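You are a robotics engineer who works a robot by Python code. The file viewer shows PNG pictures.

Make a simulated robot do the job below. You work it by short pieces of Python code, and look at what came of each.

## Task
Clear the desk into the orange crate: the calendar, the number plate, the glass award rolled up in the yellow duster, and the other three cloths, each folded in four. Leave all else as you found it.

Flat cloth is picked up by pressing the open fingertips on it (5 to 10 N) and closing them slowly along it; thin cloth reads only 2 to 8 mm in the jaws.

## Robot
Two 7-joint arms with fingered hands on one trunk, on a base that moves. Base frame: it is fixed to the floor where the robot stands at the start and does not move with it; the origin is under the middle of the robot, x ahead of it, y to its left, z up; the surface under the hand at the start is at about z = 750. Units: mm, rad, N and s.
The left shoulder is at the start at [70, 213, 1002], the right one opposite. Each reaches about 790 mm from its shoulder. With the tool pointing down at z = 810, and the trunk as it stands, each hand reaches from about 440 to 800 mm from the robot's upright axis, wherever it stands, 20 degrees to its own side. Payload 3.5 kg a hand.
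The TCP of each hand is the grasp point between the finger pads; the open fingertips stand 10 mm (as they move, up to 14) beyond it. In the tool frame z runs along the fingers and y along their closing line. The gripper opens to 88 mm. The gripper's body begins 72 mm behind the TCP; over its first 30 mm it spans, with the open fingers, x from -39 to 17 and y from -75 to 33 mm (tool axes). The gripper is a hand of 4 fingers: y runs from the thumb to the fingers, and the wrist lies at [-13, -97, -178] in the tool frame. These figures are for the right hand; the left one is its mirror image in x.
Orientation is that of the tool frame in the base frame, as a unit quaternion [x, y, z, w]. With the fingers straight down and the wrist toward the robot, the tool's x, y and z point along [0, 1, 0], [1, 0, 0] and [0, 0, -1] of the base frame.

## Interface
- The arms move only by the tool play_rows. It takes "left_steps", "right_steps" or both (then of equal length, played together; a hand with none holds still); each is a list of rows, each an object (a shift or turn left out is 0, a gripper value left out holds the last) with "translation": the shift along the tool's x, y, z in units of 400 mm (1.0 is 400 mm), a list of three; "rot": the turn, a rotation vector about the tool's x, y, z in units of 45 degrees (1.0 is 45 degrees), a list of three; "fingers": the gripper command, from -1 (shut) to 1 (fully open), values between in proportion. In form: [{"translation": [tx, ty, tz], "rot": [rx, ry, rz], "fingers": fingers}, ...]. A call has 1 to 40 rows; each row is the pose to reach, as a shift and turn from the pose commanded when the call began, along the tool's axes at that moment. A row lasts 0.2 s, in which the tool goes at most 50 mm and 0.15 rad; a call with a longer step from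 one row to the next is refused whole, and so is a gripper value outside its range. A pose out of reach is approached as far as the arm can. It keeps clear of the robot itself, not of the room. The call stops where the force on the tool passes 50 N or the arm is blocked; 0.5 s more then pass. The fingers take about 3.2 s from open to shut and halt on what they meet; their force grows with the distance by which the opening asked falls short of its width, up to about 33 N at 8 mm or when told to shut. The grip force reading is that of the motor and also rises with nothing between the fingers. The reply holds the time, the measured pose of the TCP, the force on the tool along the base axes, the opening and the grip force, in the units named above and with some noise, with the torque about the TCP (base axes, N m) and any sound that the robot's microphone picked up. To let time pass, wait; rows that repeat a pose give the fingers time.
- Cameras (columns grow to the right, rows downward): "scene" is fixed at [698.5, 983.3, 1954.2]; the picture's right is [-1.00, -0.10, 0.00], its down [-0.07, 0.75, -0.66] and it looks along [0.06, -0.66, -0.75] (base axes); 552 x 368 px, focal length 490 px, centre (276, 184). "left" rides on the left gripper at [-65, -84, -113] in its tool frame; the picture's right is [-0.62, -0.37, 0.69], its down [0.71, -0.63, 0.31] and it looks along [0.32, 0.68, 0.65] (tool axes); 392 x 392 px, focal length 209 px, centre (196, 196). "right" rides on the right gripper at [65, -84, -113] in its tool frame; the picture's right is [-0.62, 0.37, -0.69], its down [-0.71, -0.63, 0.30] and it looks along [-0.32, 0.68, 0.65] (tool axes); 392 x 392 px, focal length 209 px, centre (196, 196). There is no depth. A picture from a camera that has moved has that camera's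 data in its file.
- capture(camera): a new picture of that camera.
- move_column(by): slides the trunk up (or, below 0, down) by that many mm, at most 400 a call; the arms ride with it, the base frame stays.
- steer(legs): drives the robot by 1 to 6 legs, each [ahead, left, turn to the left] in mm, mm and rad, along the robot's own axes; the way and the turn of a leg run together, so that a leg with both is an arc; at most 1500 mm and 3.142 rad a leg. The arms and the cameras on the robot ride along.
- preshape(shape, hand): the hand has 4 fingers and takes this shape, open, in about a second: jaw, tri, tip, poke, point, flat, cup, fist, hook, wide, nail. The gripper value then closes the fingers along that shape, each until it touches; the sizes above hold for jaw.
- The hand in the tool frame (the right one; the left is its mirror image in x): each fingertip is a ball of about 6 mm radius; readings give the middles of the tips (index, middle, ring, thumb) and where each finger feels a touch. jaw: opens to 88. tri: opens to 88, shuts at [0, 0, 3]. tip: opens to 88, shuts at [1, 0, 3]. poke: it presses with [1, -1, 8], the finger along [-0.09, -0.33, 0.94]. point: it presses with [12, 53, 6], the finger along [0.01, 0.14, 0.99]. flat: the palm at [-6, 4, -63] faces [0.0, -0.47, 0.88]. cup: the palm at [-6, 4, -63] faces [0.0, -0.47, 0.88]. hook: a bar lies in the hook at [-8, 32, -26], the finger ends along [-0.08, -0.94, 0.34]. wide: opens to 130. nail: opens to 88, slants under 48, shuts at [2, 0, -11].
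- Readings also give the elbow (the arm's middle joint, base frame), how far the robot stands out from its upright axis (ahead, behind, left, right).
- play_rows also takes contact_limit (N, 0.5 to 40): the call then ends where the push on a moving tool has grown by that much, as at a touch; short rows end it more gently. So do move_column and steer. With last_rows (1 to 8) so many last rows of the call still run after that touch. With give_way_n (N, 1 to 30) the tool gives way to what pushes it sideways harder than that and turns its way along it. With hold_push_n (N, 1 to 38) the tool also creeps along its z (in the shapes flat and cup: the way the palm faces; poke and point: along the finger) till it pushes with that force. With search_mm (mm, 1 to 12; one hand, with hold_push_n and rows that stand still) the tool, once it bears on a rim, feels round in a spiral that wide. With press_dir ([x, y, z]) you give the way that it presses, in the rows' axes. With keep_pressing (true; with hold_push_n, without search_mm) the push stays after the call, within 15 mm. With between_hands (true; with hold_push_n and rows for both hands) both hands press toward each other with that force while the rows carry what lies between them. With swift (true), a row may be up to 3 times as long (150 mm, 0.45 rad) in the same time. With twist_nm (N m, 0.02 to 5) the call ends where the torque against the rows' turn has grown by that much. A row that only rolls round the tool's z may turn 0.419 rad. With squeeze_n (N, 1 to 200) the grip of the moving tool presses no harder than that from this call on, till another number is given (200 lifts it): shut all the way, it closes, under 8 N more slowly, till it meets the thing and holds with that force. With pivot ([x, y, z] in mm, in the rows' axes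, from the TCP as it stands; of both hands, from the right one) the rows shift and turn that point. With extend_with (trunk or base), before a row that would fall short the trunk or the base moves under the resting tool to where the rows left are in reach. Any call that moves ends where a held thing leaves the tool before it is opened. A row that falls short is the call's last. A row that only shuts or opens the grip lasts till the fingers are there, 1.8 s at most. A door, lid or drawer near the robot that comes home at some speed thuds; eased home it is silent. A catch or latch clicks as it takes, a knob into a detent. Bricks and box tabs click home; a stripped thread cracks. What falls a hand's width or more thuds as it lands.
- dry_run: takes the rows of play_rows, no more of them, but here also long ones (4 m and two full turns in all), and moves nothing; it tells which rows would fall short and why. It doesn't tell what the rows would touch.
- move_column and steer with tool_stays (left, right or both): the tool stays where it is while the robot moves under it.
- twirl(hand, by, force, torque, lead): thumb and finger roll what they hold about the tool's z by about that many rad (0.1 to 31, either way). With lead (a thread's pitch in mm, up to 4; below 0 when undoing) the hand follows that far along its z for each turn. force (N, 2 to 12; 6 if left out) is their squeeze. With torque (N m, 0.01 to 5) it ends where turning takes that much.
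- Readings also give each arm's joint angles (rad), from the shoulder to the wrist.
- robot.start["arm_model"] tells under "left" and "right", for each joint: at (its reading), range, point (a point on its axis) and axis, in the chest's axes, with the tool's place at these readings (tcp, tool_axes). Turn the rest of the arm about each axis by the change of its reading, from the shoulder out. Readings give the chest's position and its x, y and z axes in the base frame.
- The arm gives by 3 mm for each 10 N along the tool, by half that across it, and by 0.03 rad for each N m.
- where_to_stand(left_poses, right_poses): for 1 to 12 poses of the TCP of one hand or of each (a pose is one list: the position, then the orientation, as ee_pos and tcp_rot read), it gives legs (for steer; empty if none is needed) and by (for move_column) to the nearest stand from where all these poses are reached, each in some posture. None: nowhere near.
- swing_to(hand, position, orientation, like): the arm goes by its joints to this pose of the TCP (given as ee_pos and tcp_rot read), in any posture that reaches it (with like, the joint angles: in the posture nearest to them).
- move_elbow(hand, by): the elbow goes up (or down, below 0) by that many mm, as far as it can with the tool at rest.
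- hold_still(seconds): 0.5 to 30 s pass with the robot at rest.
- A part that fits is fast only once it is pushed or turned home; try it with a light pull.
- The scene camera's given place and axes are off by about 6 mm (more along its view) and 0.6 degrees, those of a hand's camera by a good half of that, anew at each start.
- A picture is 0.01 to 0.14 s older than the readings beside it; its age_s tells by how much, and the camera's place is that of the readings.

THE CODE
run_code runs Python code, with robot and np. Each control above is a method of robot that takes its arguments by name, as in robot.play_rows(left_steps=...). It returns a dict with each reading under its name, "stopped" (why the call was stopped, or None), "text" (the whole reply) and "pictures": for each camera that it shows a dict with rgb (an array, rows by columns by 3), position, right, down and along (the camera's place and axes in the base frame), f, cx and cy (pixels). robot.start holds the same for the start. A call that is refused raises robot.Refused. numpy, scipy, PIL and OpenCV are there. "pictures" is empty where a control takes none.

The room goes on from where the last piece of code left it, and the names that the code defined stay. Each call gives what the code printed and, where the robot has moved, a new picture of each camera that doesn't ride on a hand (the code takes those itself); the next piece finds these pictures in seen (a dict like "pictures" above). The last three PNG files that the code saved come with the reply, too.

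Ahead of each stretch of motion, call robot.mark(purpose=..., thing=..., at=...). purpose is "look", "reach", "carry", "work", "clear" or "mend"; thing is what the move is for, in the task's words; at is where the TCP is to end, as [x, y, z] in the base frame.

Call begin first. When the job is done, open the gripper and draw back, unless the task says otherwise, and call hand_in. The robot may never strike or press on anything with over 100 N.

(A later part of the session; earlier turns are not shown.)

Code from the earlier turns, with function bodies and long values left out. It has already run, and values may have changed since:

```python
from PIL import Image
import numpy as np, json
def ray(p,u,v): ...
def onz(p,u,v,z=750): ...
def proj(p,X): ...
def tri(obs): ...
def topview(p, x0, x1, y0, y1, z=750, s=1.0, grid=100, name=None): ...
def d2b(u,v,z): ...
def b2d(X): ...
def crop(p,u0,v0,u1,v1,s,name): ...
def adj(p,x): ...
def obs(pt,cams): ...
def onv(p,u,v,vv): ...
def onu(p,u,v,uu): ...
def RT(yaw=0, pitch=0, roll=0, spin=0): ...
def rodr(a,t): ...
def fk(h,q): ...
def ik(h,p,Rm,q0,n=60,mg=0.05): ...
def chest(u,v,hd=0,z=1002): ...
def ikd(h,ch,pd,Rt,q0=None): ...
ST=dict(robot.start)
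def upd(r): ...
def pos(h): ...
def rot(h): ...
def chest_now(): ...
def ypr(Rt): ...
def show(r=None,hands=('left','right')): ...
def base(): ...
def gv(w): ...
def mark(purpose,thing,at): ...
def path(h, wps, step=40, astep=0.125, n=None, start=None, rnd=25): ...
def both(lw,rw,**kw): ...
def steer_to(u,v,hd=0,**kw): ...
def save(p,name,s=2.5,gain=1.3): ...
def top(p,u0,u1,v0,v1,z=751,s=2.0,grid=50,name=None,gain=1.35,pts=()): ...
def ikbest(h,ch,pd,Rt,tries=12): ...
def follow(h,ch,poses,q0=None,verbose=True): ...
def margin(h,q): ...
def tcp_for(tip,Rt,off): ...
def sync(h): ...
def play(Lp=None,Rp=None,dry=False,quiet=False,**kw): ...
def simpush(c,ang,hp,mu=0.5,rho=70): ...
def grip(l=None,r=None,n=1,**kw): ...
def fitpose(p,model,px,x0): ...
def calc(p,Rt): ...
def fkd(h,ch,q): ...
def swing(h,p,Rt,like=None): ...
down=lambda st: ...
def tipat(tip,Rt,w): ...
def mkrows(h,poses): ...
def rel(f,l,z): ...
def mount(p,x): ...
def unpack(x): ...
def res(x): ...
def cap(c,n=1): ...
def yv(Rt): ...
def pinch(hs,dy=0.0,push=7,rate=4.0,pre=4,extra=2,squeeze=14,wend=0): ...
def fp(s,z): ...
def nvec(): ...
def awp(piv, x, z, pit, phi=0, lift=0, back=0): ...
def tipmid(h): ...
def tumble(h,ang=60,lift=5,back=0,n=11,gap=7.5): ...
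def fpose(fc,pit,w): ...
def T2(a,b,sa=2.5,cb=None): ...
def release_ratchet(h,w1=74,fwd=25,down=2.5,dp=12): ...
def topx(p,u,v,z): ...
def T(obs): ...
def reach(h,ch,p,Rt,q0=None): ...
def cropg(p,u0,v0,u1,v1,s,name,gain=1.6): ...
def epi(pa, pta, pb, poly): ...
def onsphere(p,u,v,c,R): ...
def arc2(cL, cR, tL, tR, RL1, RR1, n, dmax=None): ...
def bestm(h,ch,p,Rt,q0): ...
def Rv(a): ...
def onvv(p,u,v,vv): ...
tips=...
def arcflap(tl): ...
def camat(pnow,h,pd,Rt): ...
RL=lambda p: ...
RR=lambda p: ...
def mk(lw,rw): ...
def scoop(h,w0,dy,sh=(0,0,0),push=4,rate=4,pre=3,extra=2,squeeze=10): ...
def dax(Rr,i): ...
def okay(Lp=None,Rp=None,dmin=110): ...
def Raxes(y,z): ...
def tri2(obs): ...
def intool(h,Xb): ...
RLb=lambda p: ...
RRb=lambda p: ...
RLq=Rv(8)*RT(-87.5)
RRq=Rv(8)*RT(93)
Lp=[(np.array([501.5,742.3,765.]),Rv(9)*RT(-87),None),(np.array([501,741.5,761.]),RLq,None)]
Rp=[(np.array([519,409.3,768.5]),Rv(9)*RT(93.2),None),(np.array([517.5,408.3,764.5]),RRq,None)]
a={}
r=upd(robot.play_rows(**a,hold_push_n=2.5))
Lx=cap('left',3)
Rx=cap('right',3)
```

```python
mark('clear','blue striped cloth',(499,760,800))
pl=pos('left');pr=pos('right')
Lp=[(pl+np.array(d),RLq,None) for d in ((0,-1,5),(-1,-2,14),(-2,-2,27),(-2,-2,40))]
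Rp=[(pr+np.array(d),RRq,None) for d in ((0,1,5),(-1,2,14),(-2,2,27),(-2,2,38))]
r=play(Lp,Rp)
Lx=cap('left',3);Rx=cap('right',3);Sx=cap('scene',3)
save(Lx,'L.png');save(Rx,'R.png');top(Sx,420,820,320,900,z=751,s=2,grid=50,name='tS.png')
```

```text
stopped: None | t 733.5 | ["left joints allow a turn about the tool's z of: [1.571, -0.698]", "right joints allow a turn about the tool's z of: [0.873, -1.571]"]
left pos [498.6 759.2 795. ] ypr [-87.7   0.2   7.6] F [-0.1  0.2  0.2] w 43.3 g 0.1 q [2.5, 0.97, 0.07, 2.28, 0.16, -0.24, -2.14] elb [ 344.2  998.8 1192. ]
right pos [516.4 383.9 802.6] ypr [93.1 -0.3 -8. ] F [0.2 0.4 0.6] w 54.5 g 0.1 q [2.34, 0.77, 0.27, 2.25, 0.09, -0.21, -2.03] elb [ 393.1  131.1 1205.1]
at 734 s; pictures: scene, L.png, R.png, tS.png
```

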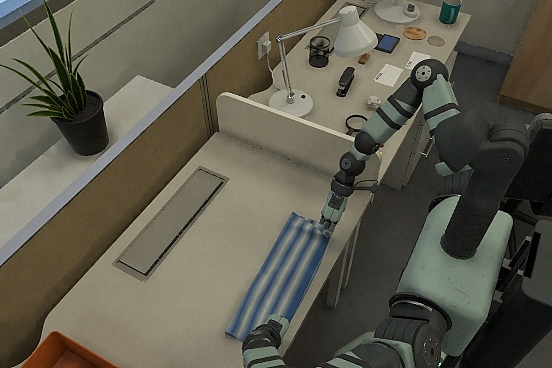

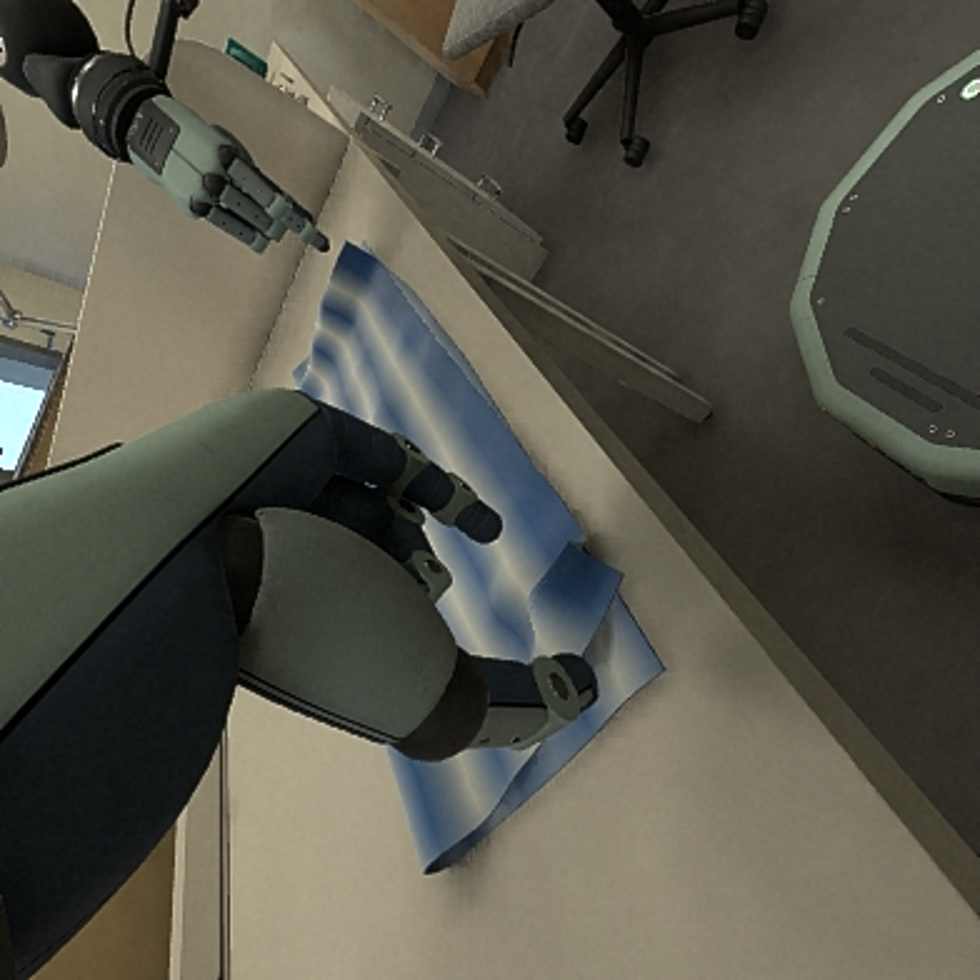

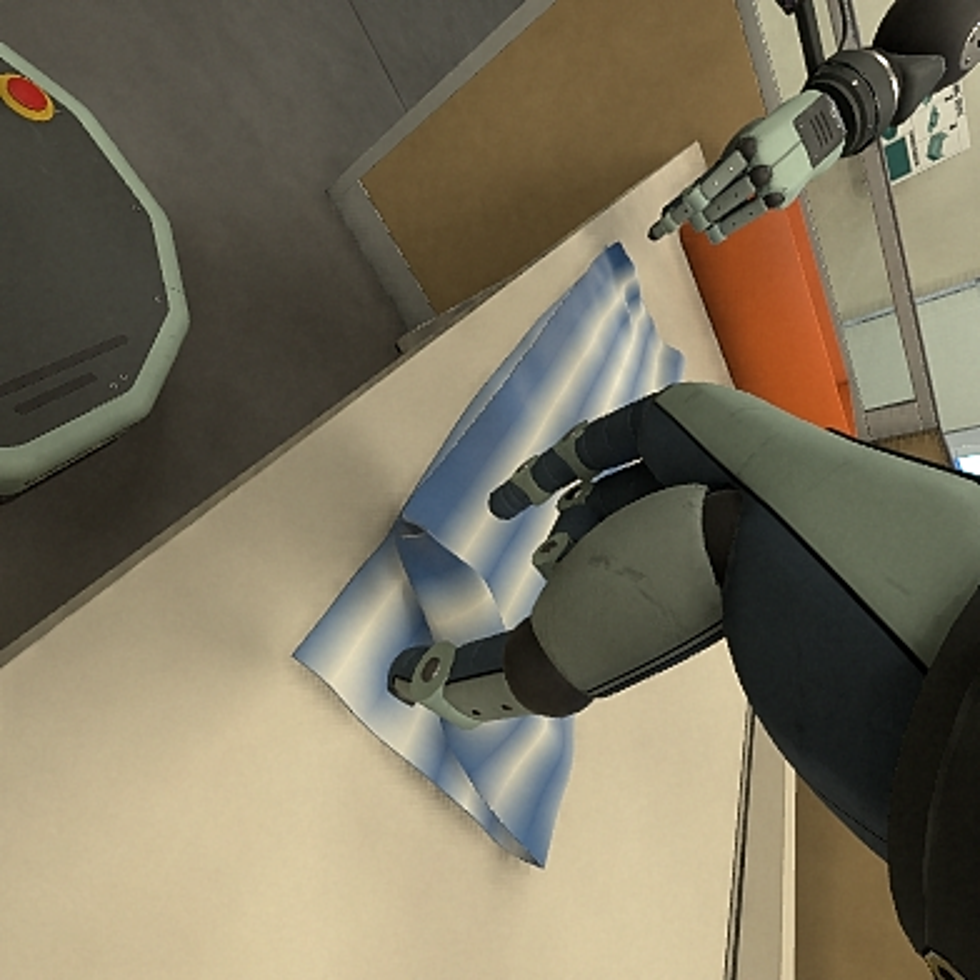

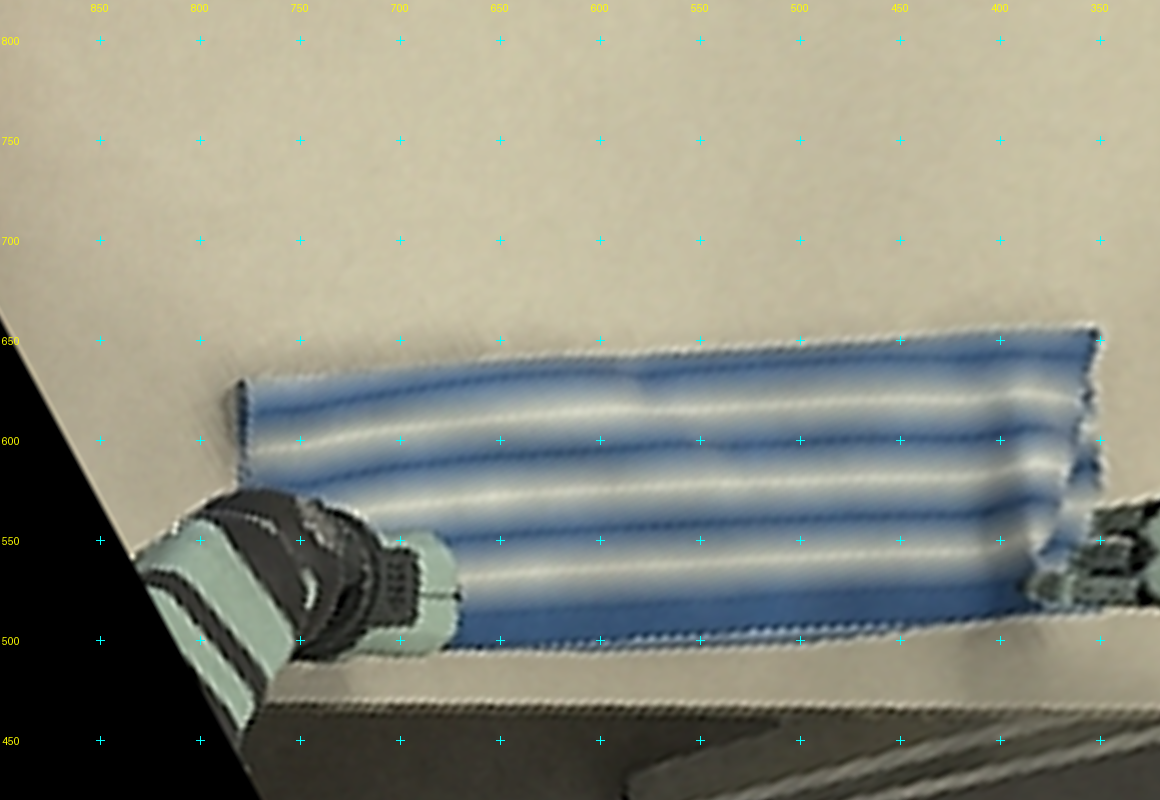

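```python
print('left apex');T([(Lx,570/2.5,542/2.5),(Rx,620/2.5,242/2.5)])
print('right apex');T([(Rx,428/2.5,532/2.5),(Lx,346/2.5,241/2.5)])
for z in (752,756,760,765,770):
    print(z,'Lcorner',b2d(onz(Lx,623/2.5,575/2.5,z)).round(1),'Lbase',b2d(onz(Lx,586/2.5,542/2.5,z)).round(1),'Rcorner',b2d(onz(Rx,397/2.5,535/2.5,z)).round(1),'Rbase',b2d(onz(Rx,402/2.5,517/2.5,z)).round(1))
print('lower',b2d(onz(Lx,665/2.5,669/2.5,750)).round(1),b2d(onz(Rx,291/2.5,655/2.5,750)).round(1))
cropg(Lx,195,195,280,290,10,'cL.png');cropg(Rx,110,190,215,290,9,'cR.png')
im=Image.new('RGB',(1400,700));
cropg(Rx,228,85,278,135,14,'a.png');cropg(Lx,115,85,165,135,14,'b.png')
im.paste(Image.open('a.png'),(0,0));im.paste(Image.open('b.png'),(700,0));im.save('ab.png')
cropg(Lx,195,195,280,290,10,'cL.png');cropg(Rx,110,190,215,290,9,'cR.png')
```

```text
left apex
[490.3 743.  770.4] [[-3.7, 2.5], [-1.5, -1.1]]
right apex
[509.1 402.8 776.7] [[-0.9, -0.6], [-0.4, 0.3]]
752 Lcorner [486.1 755.4 752. ] Lbase [490.8 735.9 752. ] Rcorner [513.4 410.8 752. ] Rbase [510.1 418.  752. ]
756 Lcorner [484.1 757.6 756. ] Lbase [488.7 738.7 756. ] Rcorner [511.5 407.7 756. ] Rbase [508.3 414.7 756. ]
760 Lcorner [482.2 759.9 760. ] Lbase [486.6 741.5 760. ] Rcorner [509.6 404.7 760. ] Rbase [506.5 411.4 760. ]
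765 Lcorner [479.8 762.7 765. ] Lbase [484.1 745.  765. ] Rcorner [507.2 400.8 765. ] Rbase [504.3 407.4 765. ]
770 Lcorner [477.3 765.5 770. ] Lbase [481.5 748.5 770. ] Rcorner [504.9 397.  770. ] Rbase [502.  403.3 770. ]
lower [493.1 785.8 750. ] [512.1 352.6 750. ]
at 734 s; pictures: ab.png, cL.png, cR.png
```

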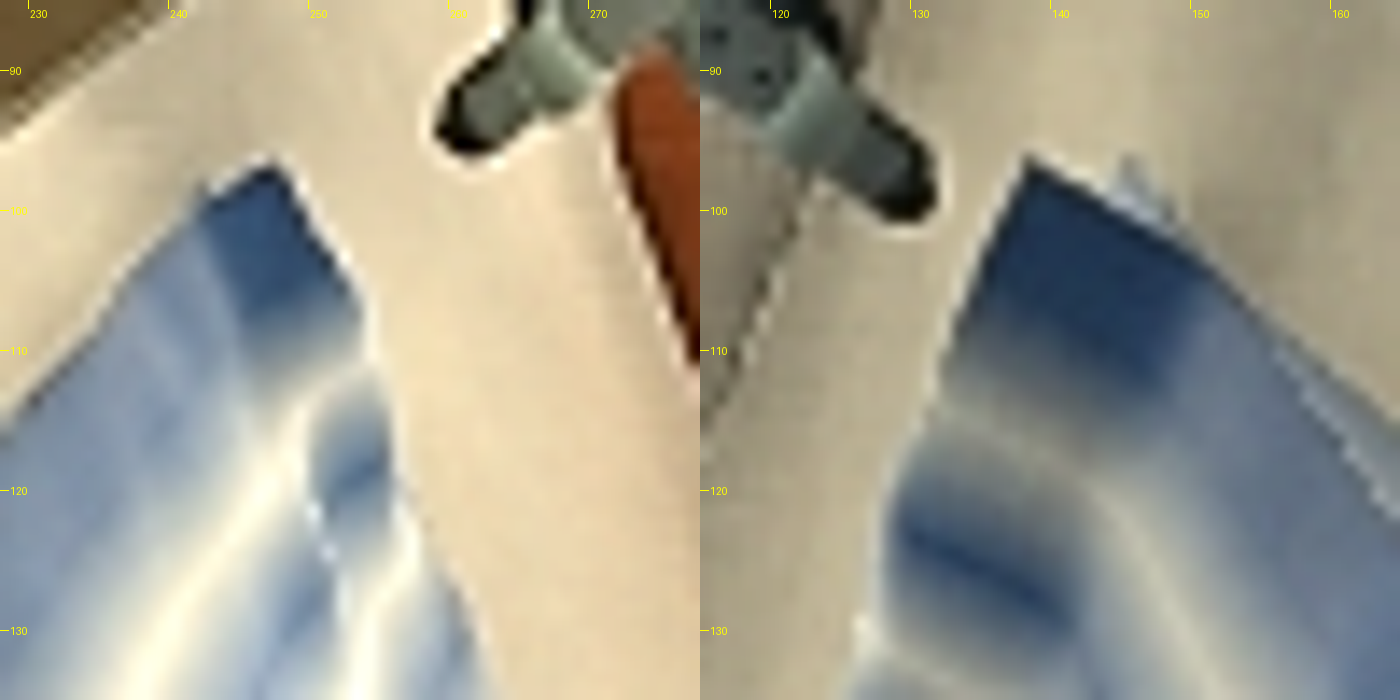

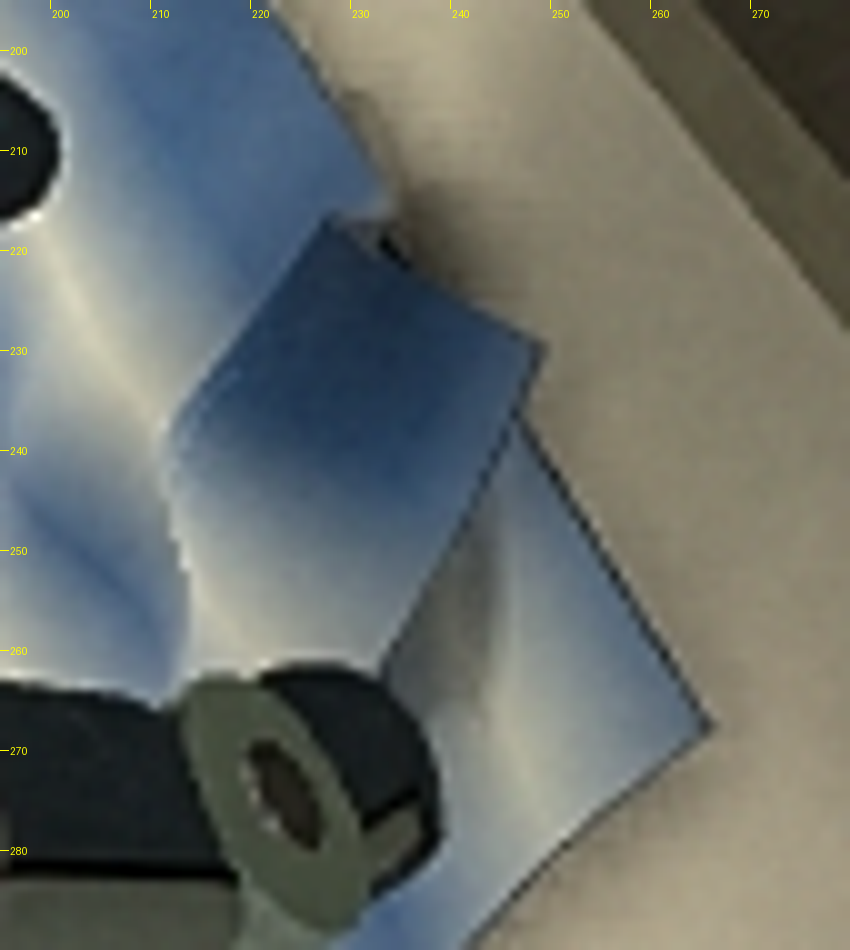

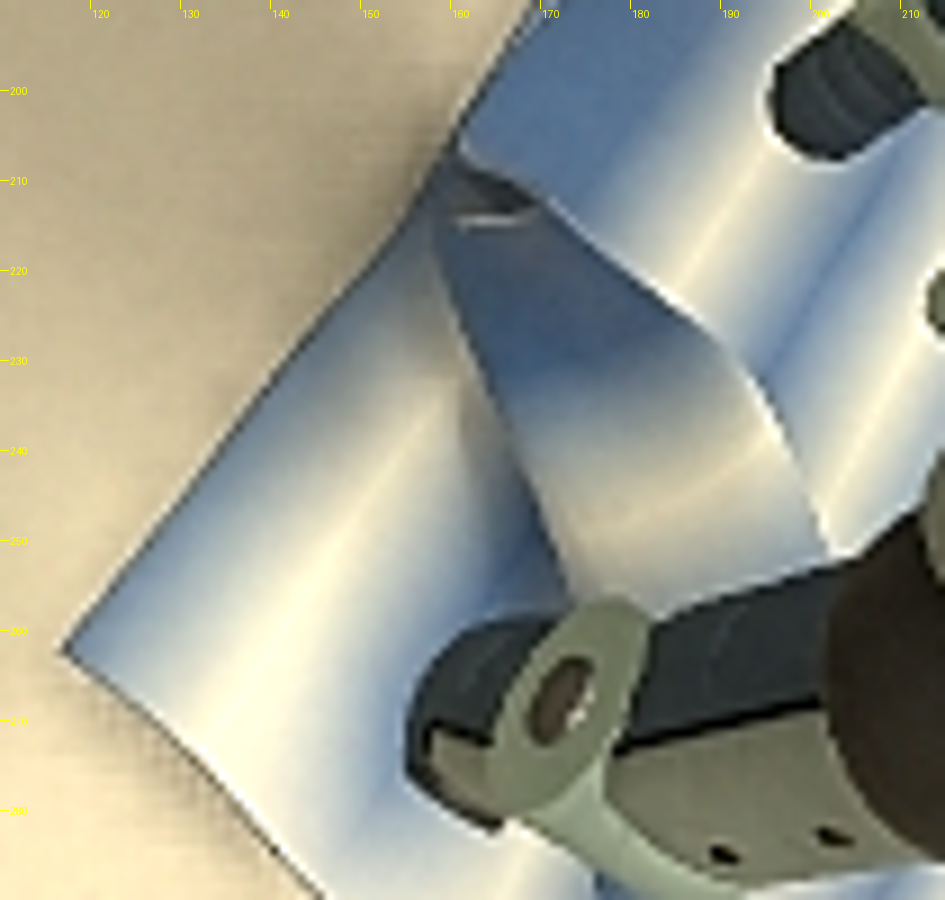

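```python
mark('mend','blue striped cloth',(498,724,762))
def thumb_to(h,p,Rt):
    t=np.array(ST[h+'_fingertips'][3]);off=b2d(d2b(0,0,0)+Rt.apply(t))-b2d(d2b(0,0,0))
    return np.array(p,float)-off
# check of the helper against the present pose
print(thumb_to('left',tips('left')[3],rot('left')).round(1),pos('left').round(1))
RLs=Rv(5)*RT(-87.5,4);RRs=Rv(5)*RT(93,5)
Lt=[(497,776,789),(497,764,783),(497,756,776),(497,753,770),(497,752,765),(497,751.5,762),(497,751.5,760)]
Rt_=[(520,364,795),(521,377,784),(521,388,774),(521,397,769),(521,405,768),(521,411,767.5),(521,413,766.5)]
Lp=[(thumb_to('left',p,RLs),RLs,None) for p in Lt];Rp=[(thumb_to('right',p,RRs),RRs,None) for p in Rt_]
print(np.round([x[0] for x in Lp]),np.round([x[0] for x in Rp]))
if okay(Lp,Rp): r=play(Lp,Rp)
for h in ('left','right'): print(np.round(tips(h)[[0,3]],1))
Lx=cap('left',3);Rx=cap('right',3)
cropg(Lx,165,190,285,320,8,'cL.png');cropg(Rx,100,190,225,320,8,'cR.png')
```

```text
[498.6 759.2 795. ] [498.6 759.2 795. ]
[[499. 748. 793.]
 [499. 736. 787.]
 [499. 728. 780.]
 [499. 725. 774.]
 [499. 724. 769.]
 [499. 724. 766.]
 [499. 724. 764.]] [[517. 397. 800.]
 [518. 410. 789.]
 [518. 421. 779.]
 [518. 430. 774.]
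 [518. 438. 773.]
 [518. 444. 772.]
 [518. 446. 771.]]
TCP spacing 279..352
dry 7 every row is in reach
stopped: None | t 735.2 | ["left joints allow a turn about the tool's z of: [1.745, -0.873]", "right joints allow a turn about the tool's z of: [1.047, -1.745]"]
left pos [499.8 723.7 765.3] ypr [-87.7   4.1   5.5] F [-0.1 -0.2  0.3] w 43.3 g 0.0 q [2.24, 0.91, 0.2, 2.23, 0.04, -0.18, -2.12] elb [ 383.2  986.1 1165.9]
right pos [518.9 446.1 771.2] ypr [92.9  4.3 -4.7] F [0.3 0.3 0.9] w 54.5 g 0.0 q [2.09, 0.64, 0.42, 2.16, -0.03, -0.14, -1.93] elb [ 443.6  165.5 1172. ]
[[501.3 696.1 764.3]
 [498.  751.6 761.1]]
[[517.2 479.1 770.5]
 [522.2 411.7 767.2]]
at 735 s; pictures: scene, cL.png, cR.png
```

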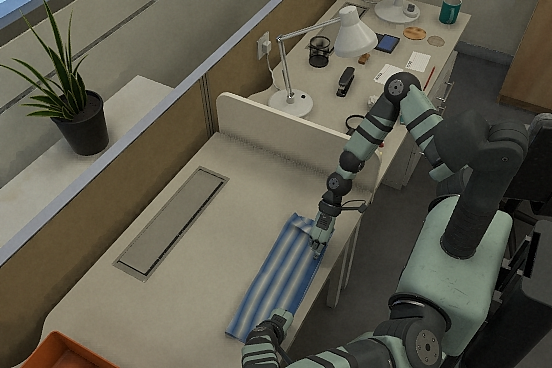

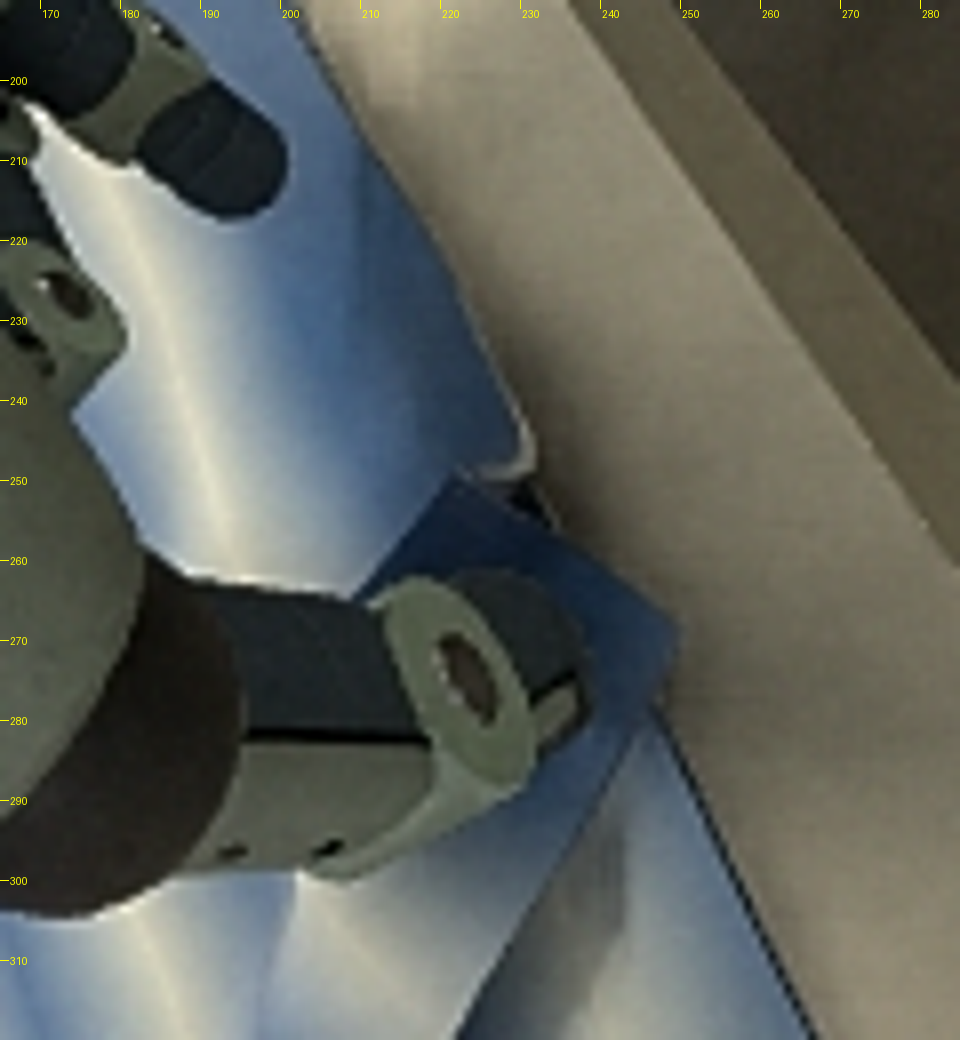

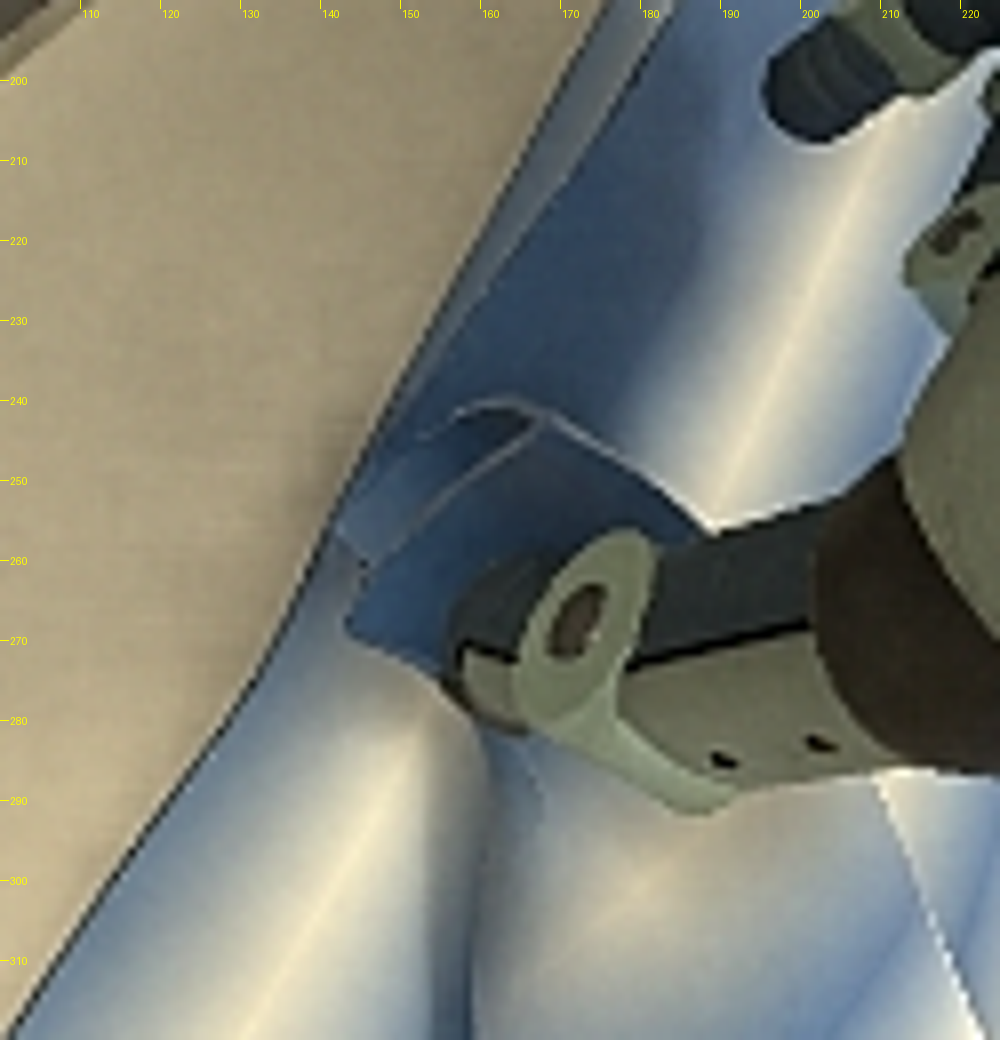

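```python
for z in (753,757,761):
    print(z,'Rcorner',b2d(onz(Rx,143,269,z)).round(1),'Redge',b2d(onz(Rx,155,275,z)).round(1),b2d(onz(Rx,166,288,z)).round(1),b2d(onz(Rx,160,310,z)).round(1),'Lcorner',b2d(onz(Lx,250,270,z-3)).round(1),'Ledge',b2d(onz(Lx,240,290,z-3)).round(1))
save(Rx,'R.png');save(Lx,'L.png')
```

```text
753 Rcorner [514.1 410.9 753. ] Redge [524.4 414.1 753. ] [537.6 413.4 753. ] [541.2 399.9 753. ] Lcorner [487.6 755.4 750. ] Ledge [500.9 760.9 750. ]
757 Rcorner [511.9 408.8 757. ] Redge [521.8 411.9 757. ] [534.6 411.2 757. ] [538.1 398.2 757. ] Lcorner [485.2 757.3 754. ] Ledge [498.1 762.6 754. ]
761 Rcorner [509.7 406.6 761. ] Redge [519.3 409.6 761. ] [531.6 409.  761. ] [535.  396.4 761. ] Lcorner [482.9 759.2 758. ] Ledge [495.3 764.3 758. ]
at 735 s; pictures: R.png, L.png
```

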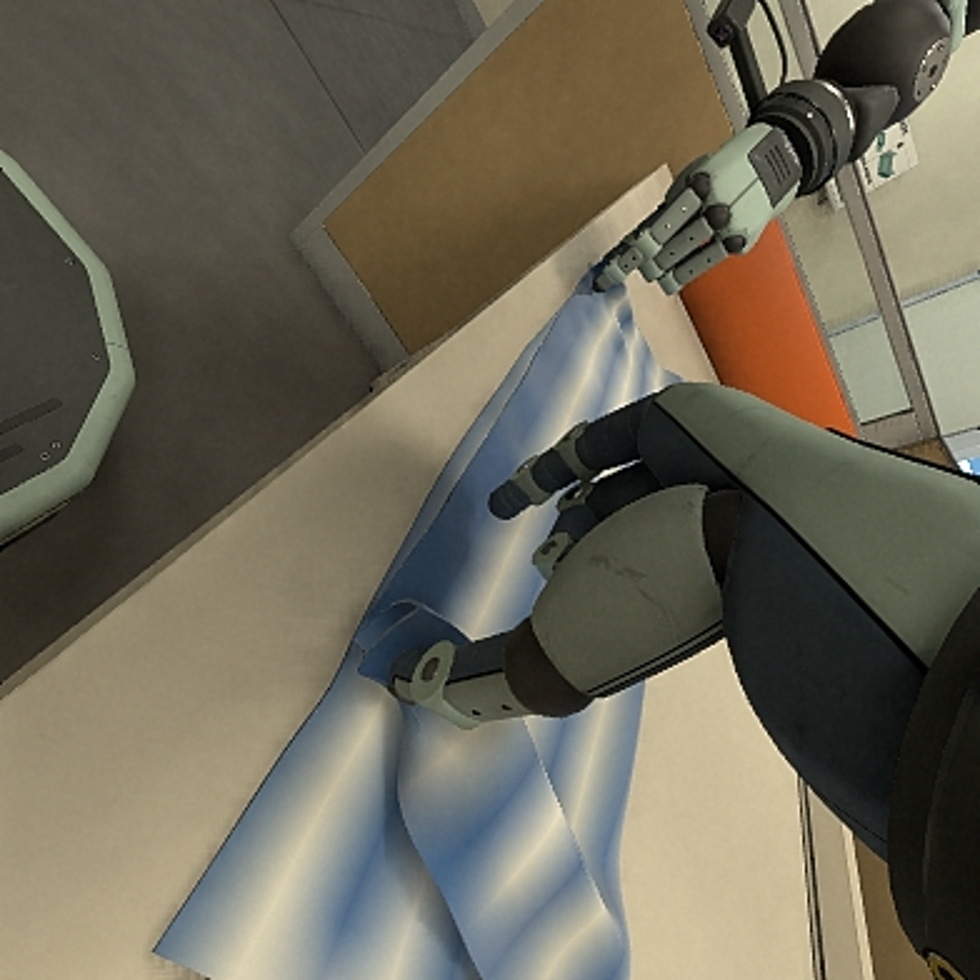

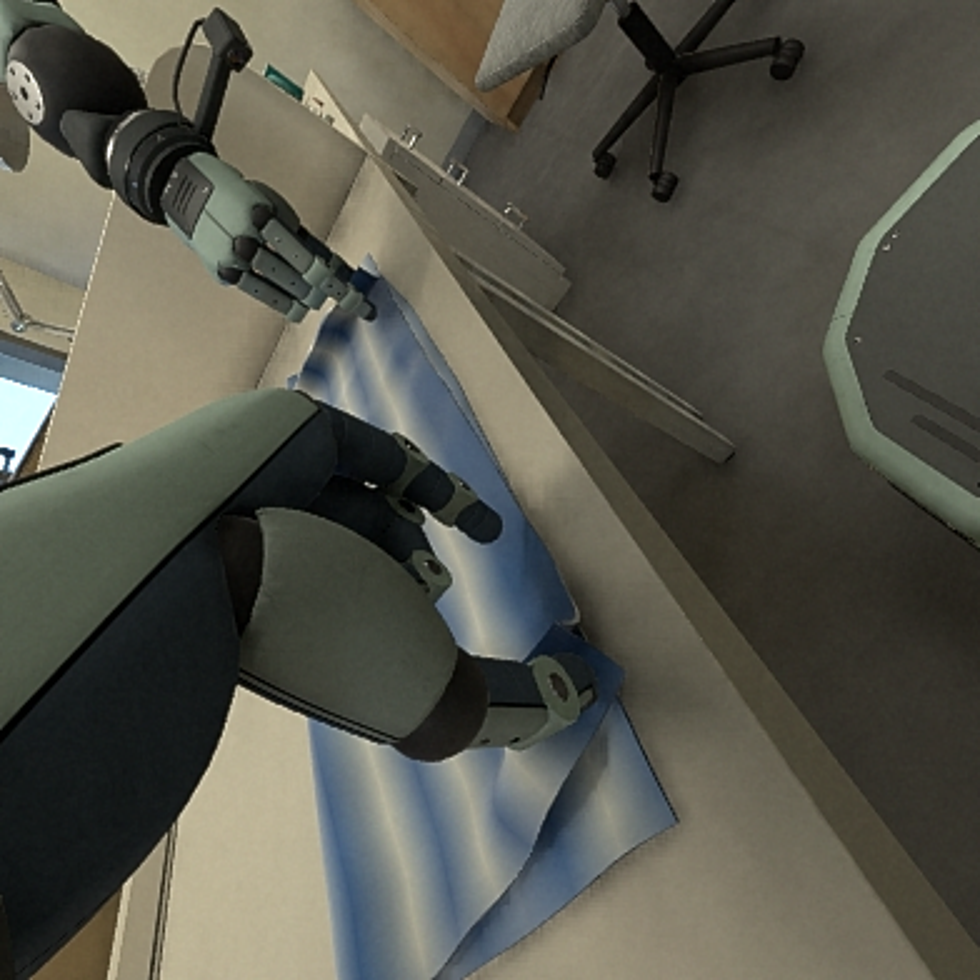

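```python
mark('mend','blue striped cloth',(502,752,758))
Lt=[(497.5,752,759.5),(497.5,752.5,757.5),(497.5,753,756)]
Rt_=[(520.5,415.5,768),(519.5,418.5,766.5),(519,418.5,763)]
Lp=[(thumb_to('left',p,RLs),RLs,None) for p in Lt];Rp=[(thumb_to('right',p,RRs),RRs,None) for p in Rt_]
r=play(Lp,Rp)
def stroke(shifts,n=8,pre=4,push=3.0):
    a={}
    for h,sh in shifts.items():
        s=rot(h).inv().apply(d2b(*sh)-d2b(0,0,0))
        a[h+'_steps']=[{'translation':[0,0,0]}]*pre+[{'translation':list(s*i/n/400)} for i in range(1,n+1)]
    r=upd(robot.play_rows(**a,hold_push_n=push));show(r,list(shifts));return r
r=stroke({'left':(2,14,0),'right':(1,-26,0)},n=5,pre=4,push=3.5)
for h in ('left','right'): print(np.round(tips(h)[[0,3]],1))
Lx=cap('left',3);Rx=cap('right',3)
save(Rx,'R.png');save(Lx,'L.png')
```

```text
stopped: None | t 736.4 | ["left joints allow a turn about the tool's z of: [1.745, -1.047]", "right joints allow a turn about the tool's z of: [1.047, -1.745]"]
left pos [498.7 725.1 760.2] ypr [-87.6   4.3   5. ] F [-0.4  0.1  0.1] w 43.3 g 0.0 q [2.21, 0.91, 0.2, 2.22, 0.03, -0.19, -2.12] elb [ 384.8  986.9 1163.1]
right pos [514.8 453.2 767.8] ypr [93.8  4.9 -5.3] F [0.4 0.5 2.3] w 54.5 g 0.0 q [2.06, 0.62, 0.43, 2.16, -0.04, -0.12, -1.95] elb [ 446.9  168.1 1167.9]
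stopped: None | t 738.6 | ["left joints allow a turn about the tool's z of: [1.745, -1.047]", "right joints allow a turn about the tool's z of: [1.222, -1.745]"]
left pos [501.6 738.6 758.9] ypr [-87.7   4.2   5.1] F [-0.5 -1.   3.5] w 42.3 g 0.0 q [2.24, 0.93, 0.17, 2.19, 0.03, -0.24, -2.15] elb [ 379.1  990.7 1163.1]
right pos [516.4 426.4 765.1] ypr [93.7  5.  -5.3] F [0.3 0.6 0.9] w 54.0 g 0.0 q [2.09, 0.69, 0.37, 2.15, -0.05, -0.18, -2.01] elb [ 435.   152.2 1168.1]
[[503.1 711.  758. ]
 [500.7 765.3 753.9]]
[[514.2 459.3 764.8]
 [518.7 392.7 760. ]]
at 739 s; pictures: scene, R.png, L.png
```

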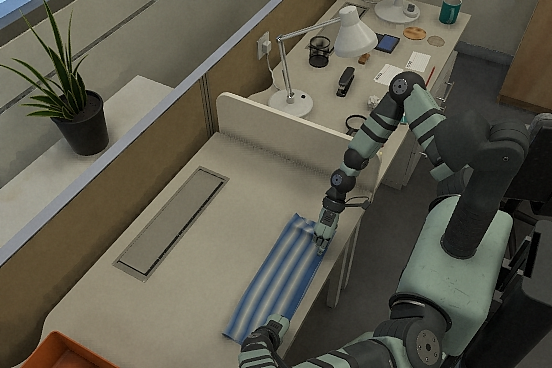

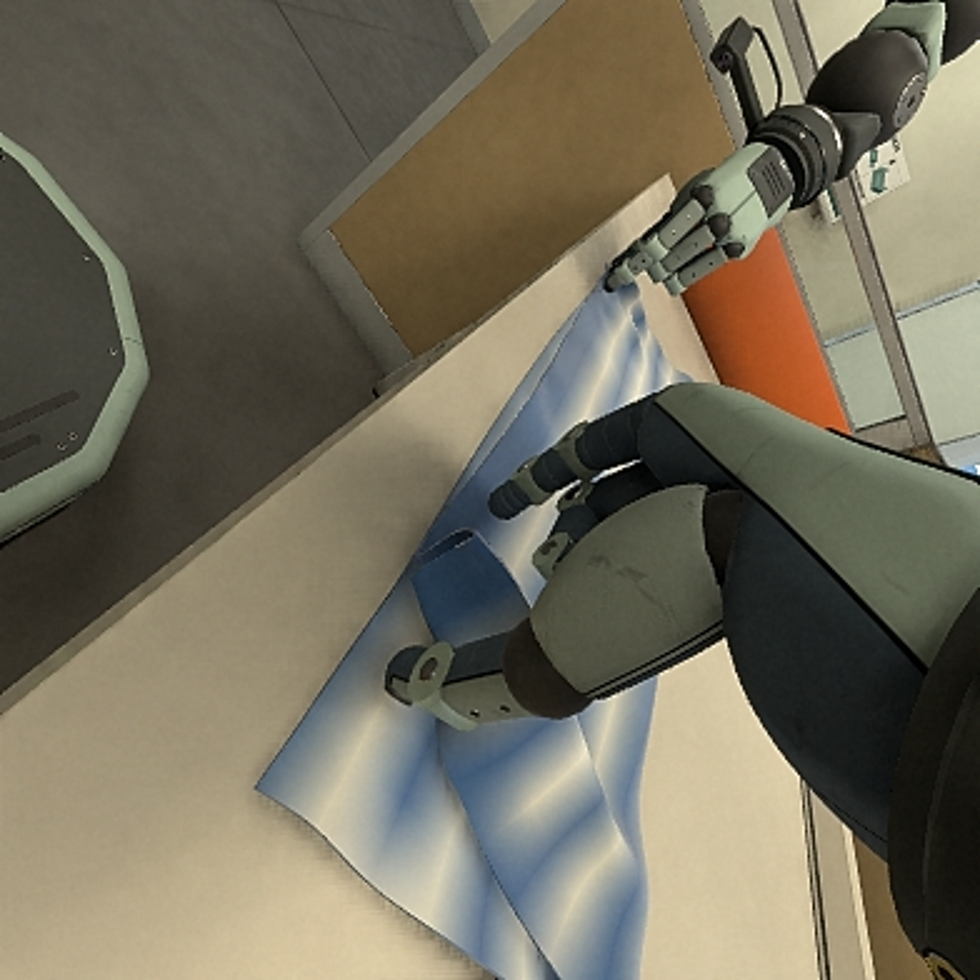

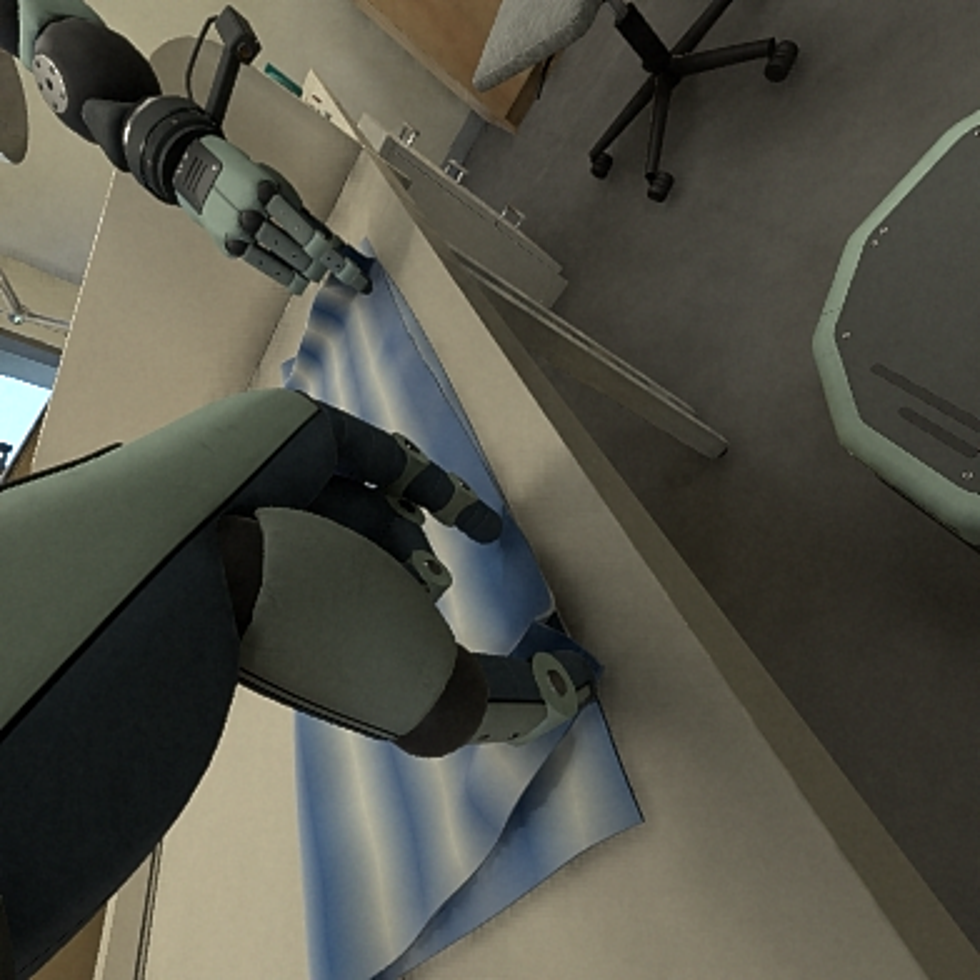

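```python
for z in (753,757,761,766):
    print(z,'Rcorner',b2d(onz(Rx,412/2.5,578/2.5,z)).round(1),'Rapex',b2d(onz(Rx,472/2.5,532/2.5,z)).round(1),'Redge',b2d(onz(Rx,425/2.5,615/2.5,z)).round(1),b2d(onz(Rx,438/2.5,745/2.5,z)).round(1),'Lcorner',b2d(onz(Lx,603/2.5,668/2.5,z-3)).round(1),'Lapex',b2d(onz(Lx,535/2.5,620/2.5,z-3)).round(1))
print('lower',b2d(onz(Lx,644/2.5,821/2.5,748)).round(1),b2d(onz(Rx,256/2.5,787/2.5,751)).round(1))
cropg(Rx,140,190,230,290,10,'cR.png');cropg(Lx,185,215,265,295,11,'cL.png')
```

```text
753 Rcorner [506.8 419.6 753. ] Rapex [516.5 453.  753. ] Redge [517.1 414.8 753. ] [541.7 390.6 753. ] Lcorner [490.1 768.2 750. ] Lapex [503.1 743.9 750. ]
757 Rcorner [504.7 416.1 757. ] Rapex [513.9 448.3 757. ] Redge [514.6 411.6 757. ] [538.3 388.3 757. ] Lcorner [487.6 770.2 754. ] Lapex [500.2 746.8 754. ]
761 Rcorner [502.5 412.7 761. ] Rapex [511.4 443.7 761. ] Redge [512.  408.3 761. ] [534.9 385.9 761. ] Lcorner [485.1 772.3 758. ] Lapex [497.2 749.8 758. ]
766 Rcorner [499.8 408.5 766. ] Rapex [508.3 437.9 766. ] Redge [508.9 404.3 766. ] [530.6 383.  766. ] Lcorner [482.  774.9 763. ] Lapex [493.5 753.5 763. ]
lower [499.7 798.7 748. ] [504.6 356.8 751. ]
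at 739 s; pictures: cR.png, cL.png
```

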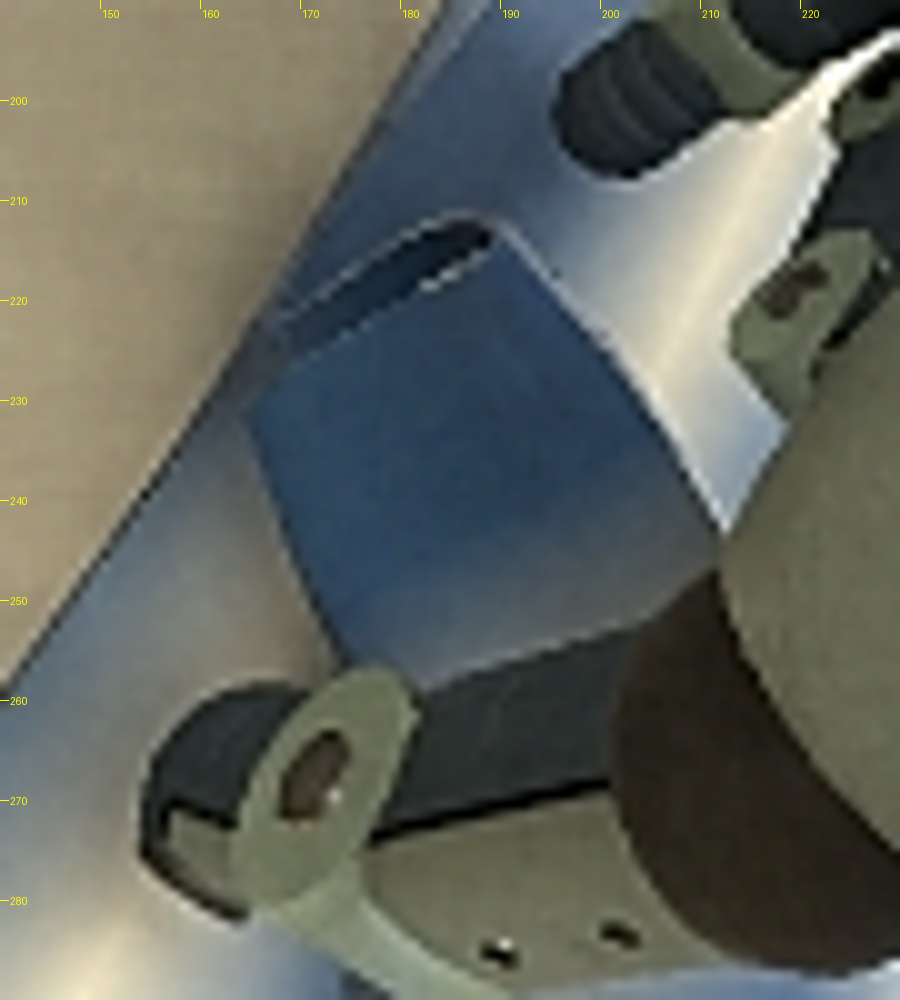

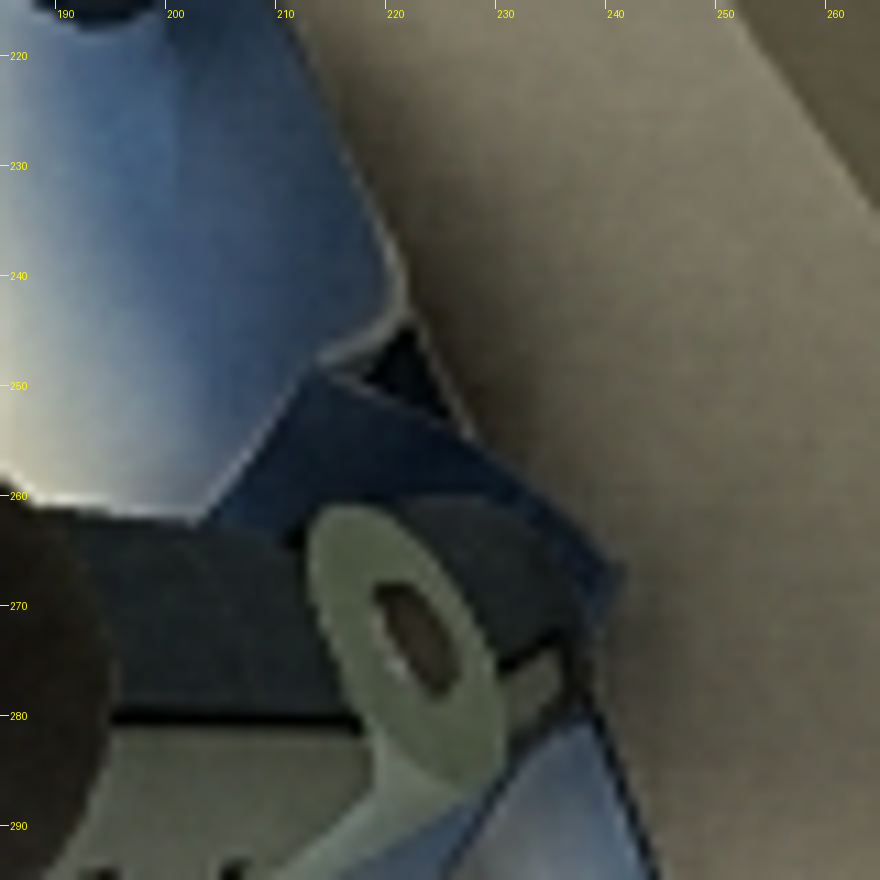

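```python
mark('mend','blue striped cloth',(511,432,766))
Rt_=[(518.3,394,768),(517,403,776),(515.5,414,778),(514.5,421.5,774),(514,422.5,768),(514,422.5,764)]
Rp=[(thumb_to('right',p,RRs),RRs,None) for p in Rt_]
r=play(None,Rp)
Rx=cap('right',2);cropg(Rx,130,210,220,310,9,'cR.png')
print(np.round(tips('right')[[0,3]],1))
```

```text
stopped: None | t 740.3 | ["right joints allow a turn about the tool's z of: [1.047, -1.745]"]
right pos [511.8 456.3 769.3] ypr [93.2  4.8 -4.8] F [0.3 0.4 1.1] w 54.0 g 0.0 q [2.07, 0.61, 0.43, 2.17, -0.05, -0.11, -1.92] elb [ 449.4  172.2 1169.9]
[[509.9 489.3 768.8]
 [513.8 422.7 764.3]]
at 740 s; pictures: scene, cR.png
```

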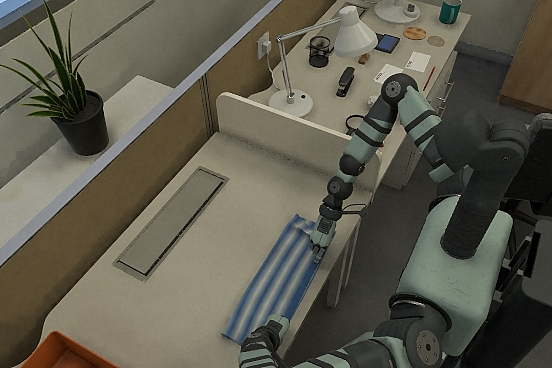

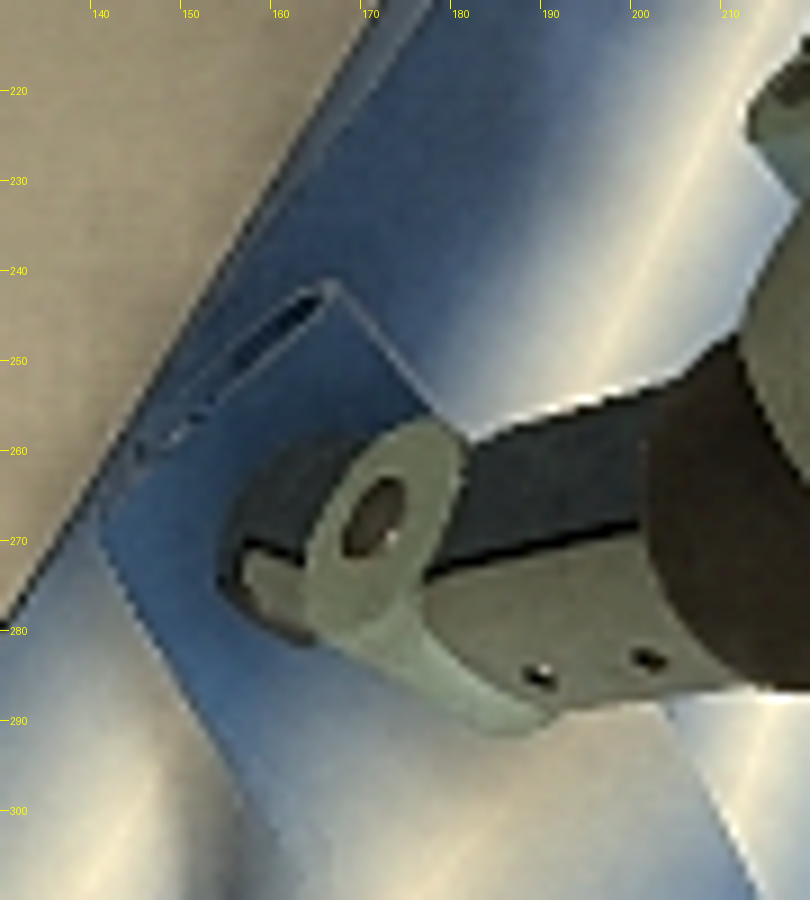

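```python
mark('mend','blue striped cloth',(512,430,765))
r=stroke({'left':(1,12,0),'right':(0,-24,0)},n=7,pre=4,push=3.0)
for h in ('left','right'): print(np.round(tips(h)[[0,3]],1))
Lx=cap('left',3);Rx=cap('right',3)
save(Rx,'R.png');save(Lx,'L.png')
```

```text
stopped: None | t 743.0 | ["left joints allow a turn about the tool's z of: [1.745, -1.222]", "right joints allow a turn about the tool's z of: [1.222, -1.745]"]
left pos [501.4 751.1 758.9] ypr [-87.6   4.2   5. ] F [-0.6 -1.   2.3] w 43.8 g 0.0 q [2.27, 0.96, 0.13, 2.17, 0.04, -0.27, -2.17] elb [ 371.8  995.5 1163.9]
right pos [512.2 433.8 765.2] ypr [93.2  4.8 -4.8] F [0.2 1.7 4.9] w 54.3 g 0.1 q [2.09, 0.66, 0.38, 2.17, -0.05, -0.15, -1.98] elb [ 439.2  158.2 1169.1]
[[503.  723.5 758. ]
 [500.2 780.4 754.5]]
[[510.3 466.8 764.7]
 [514.5 402.4 760.1]]
at 743 s; pictures: scene, R.png, L.png
```

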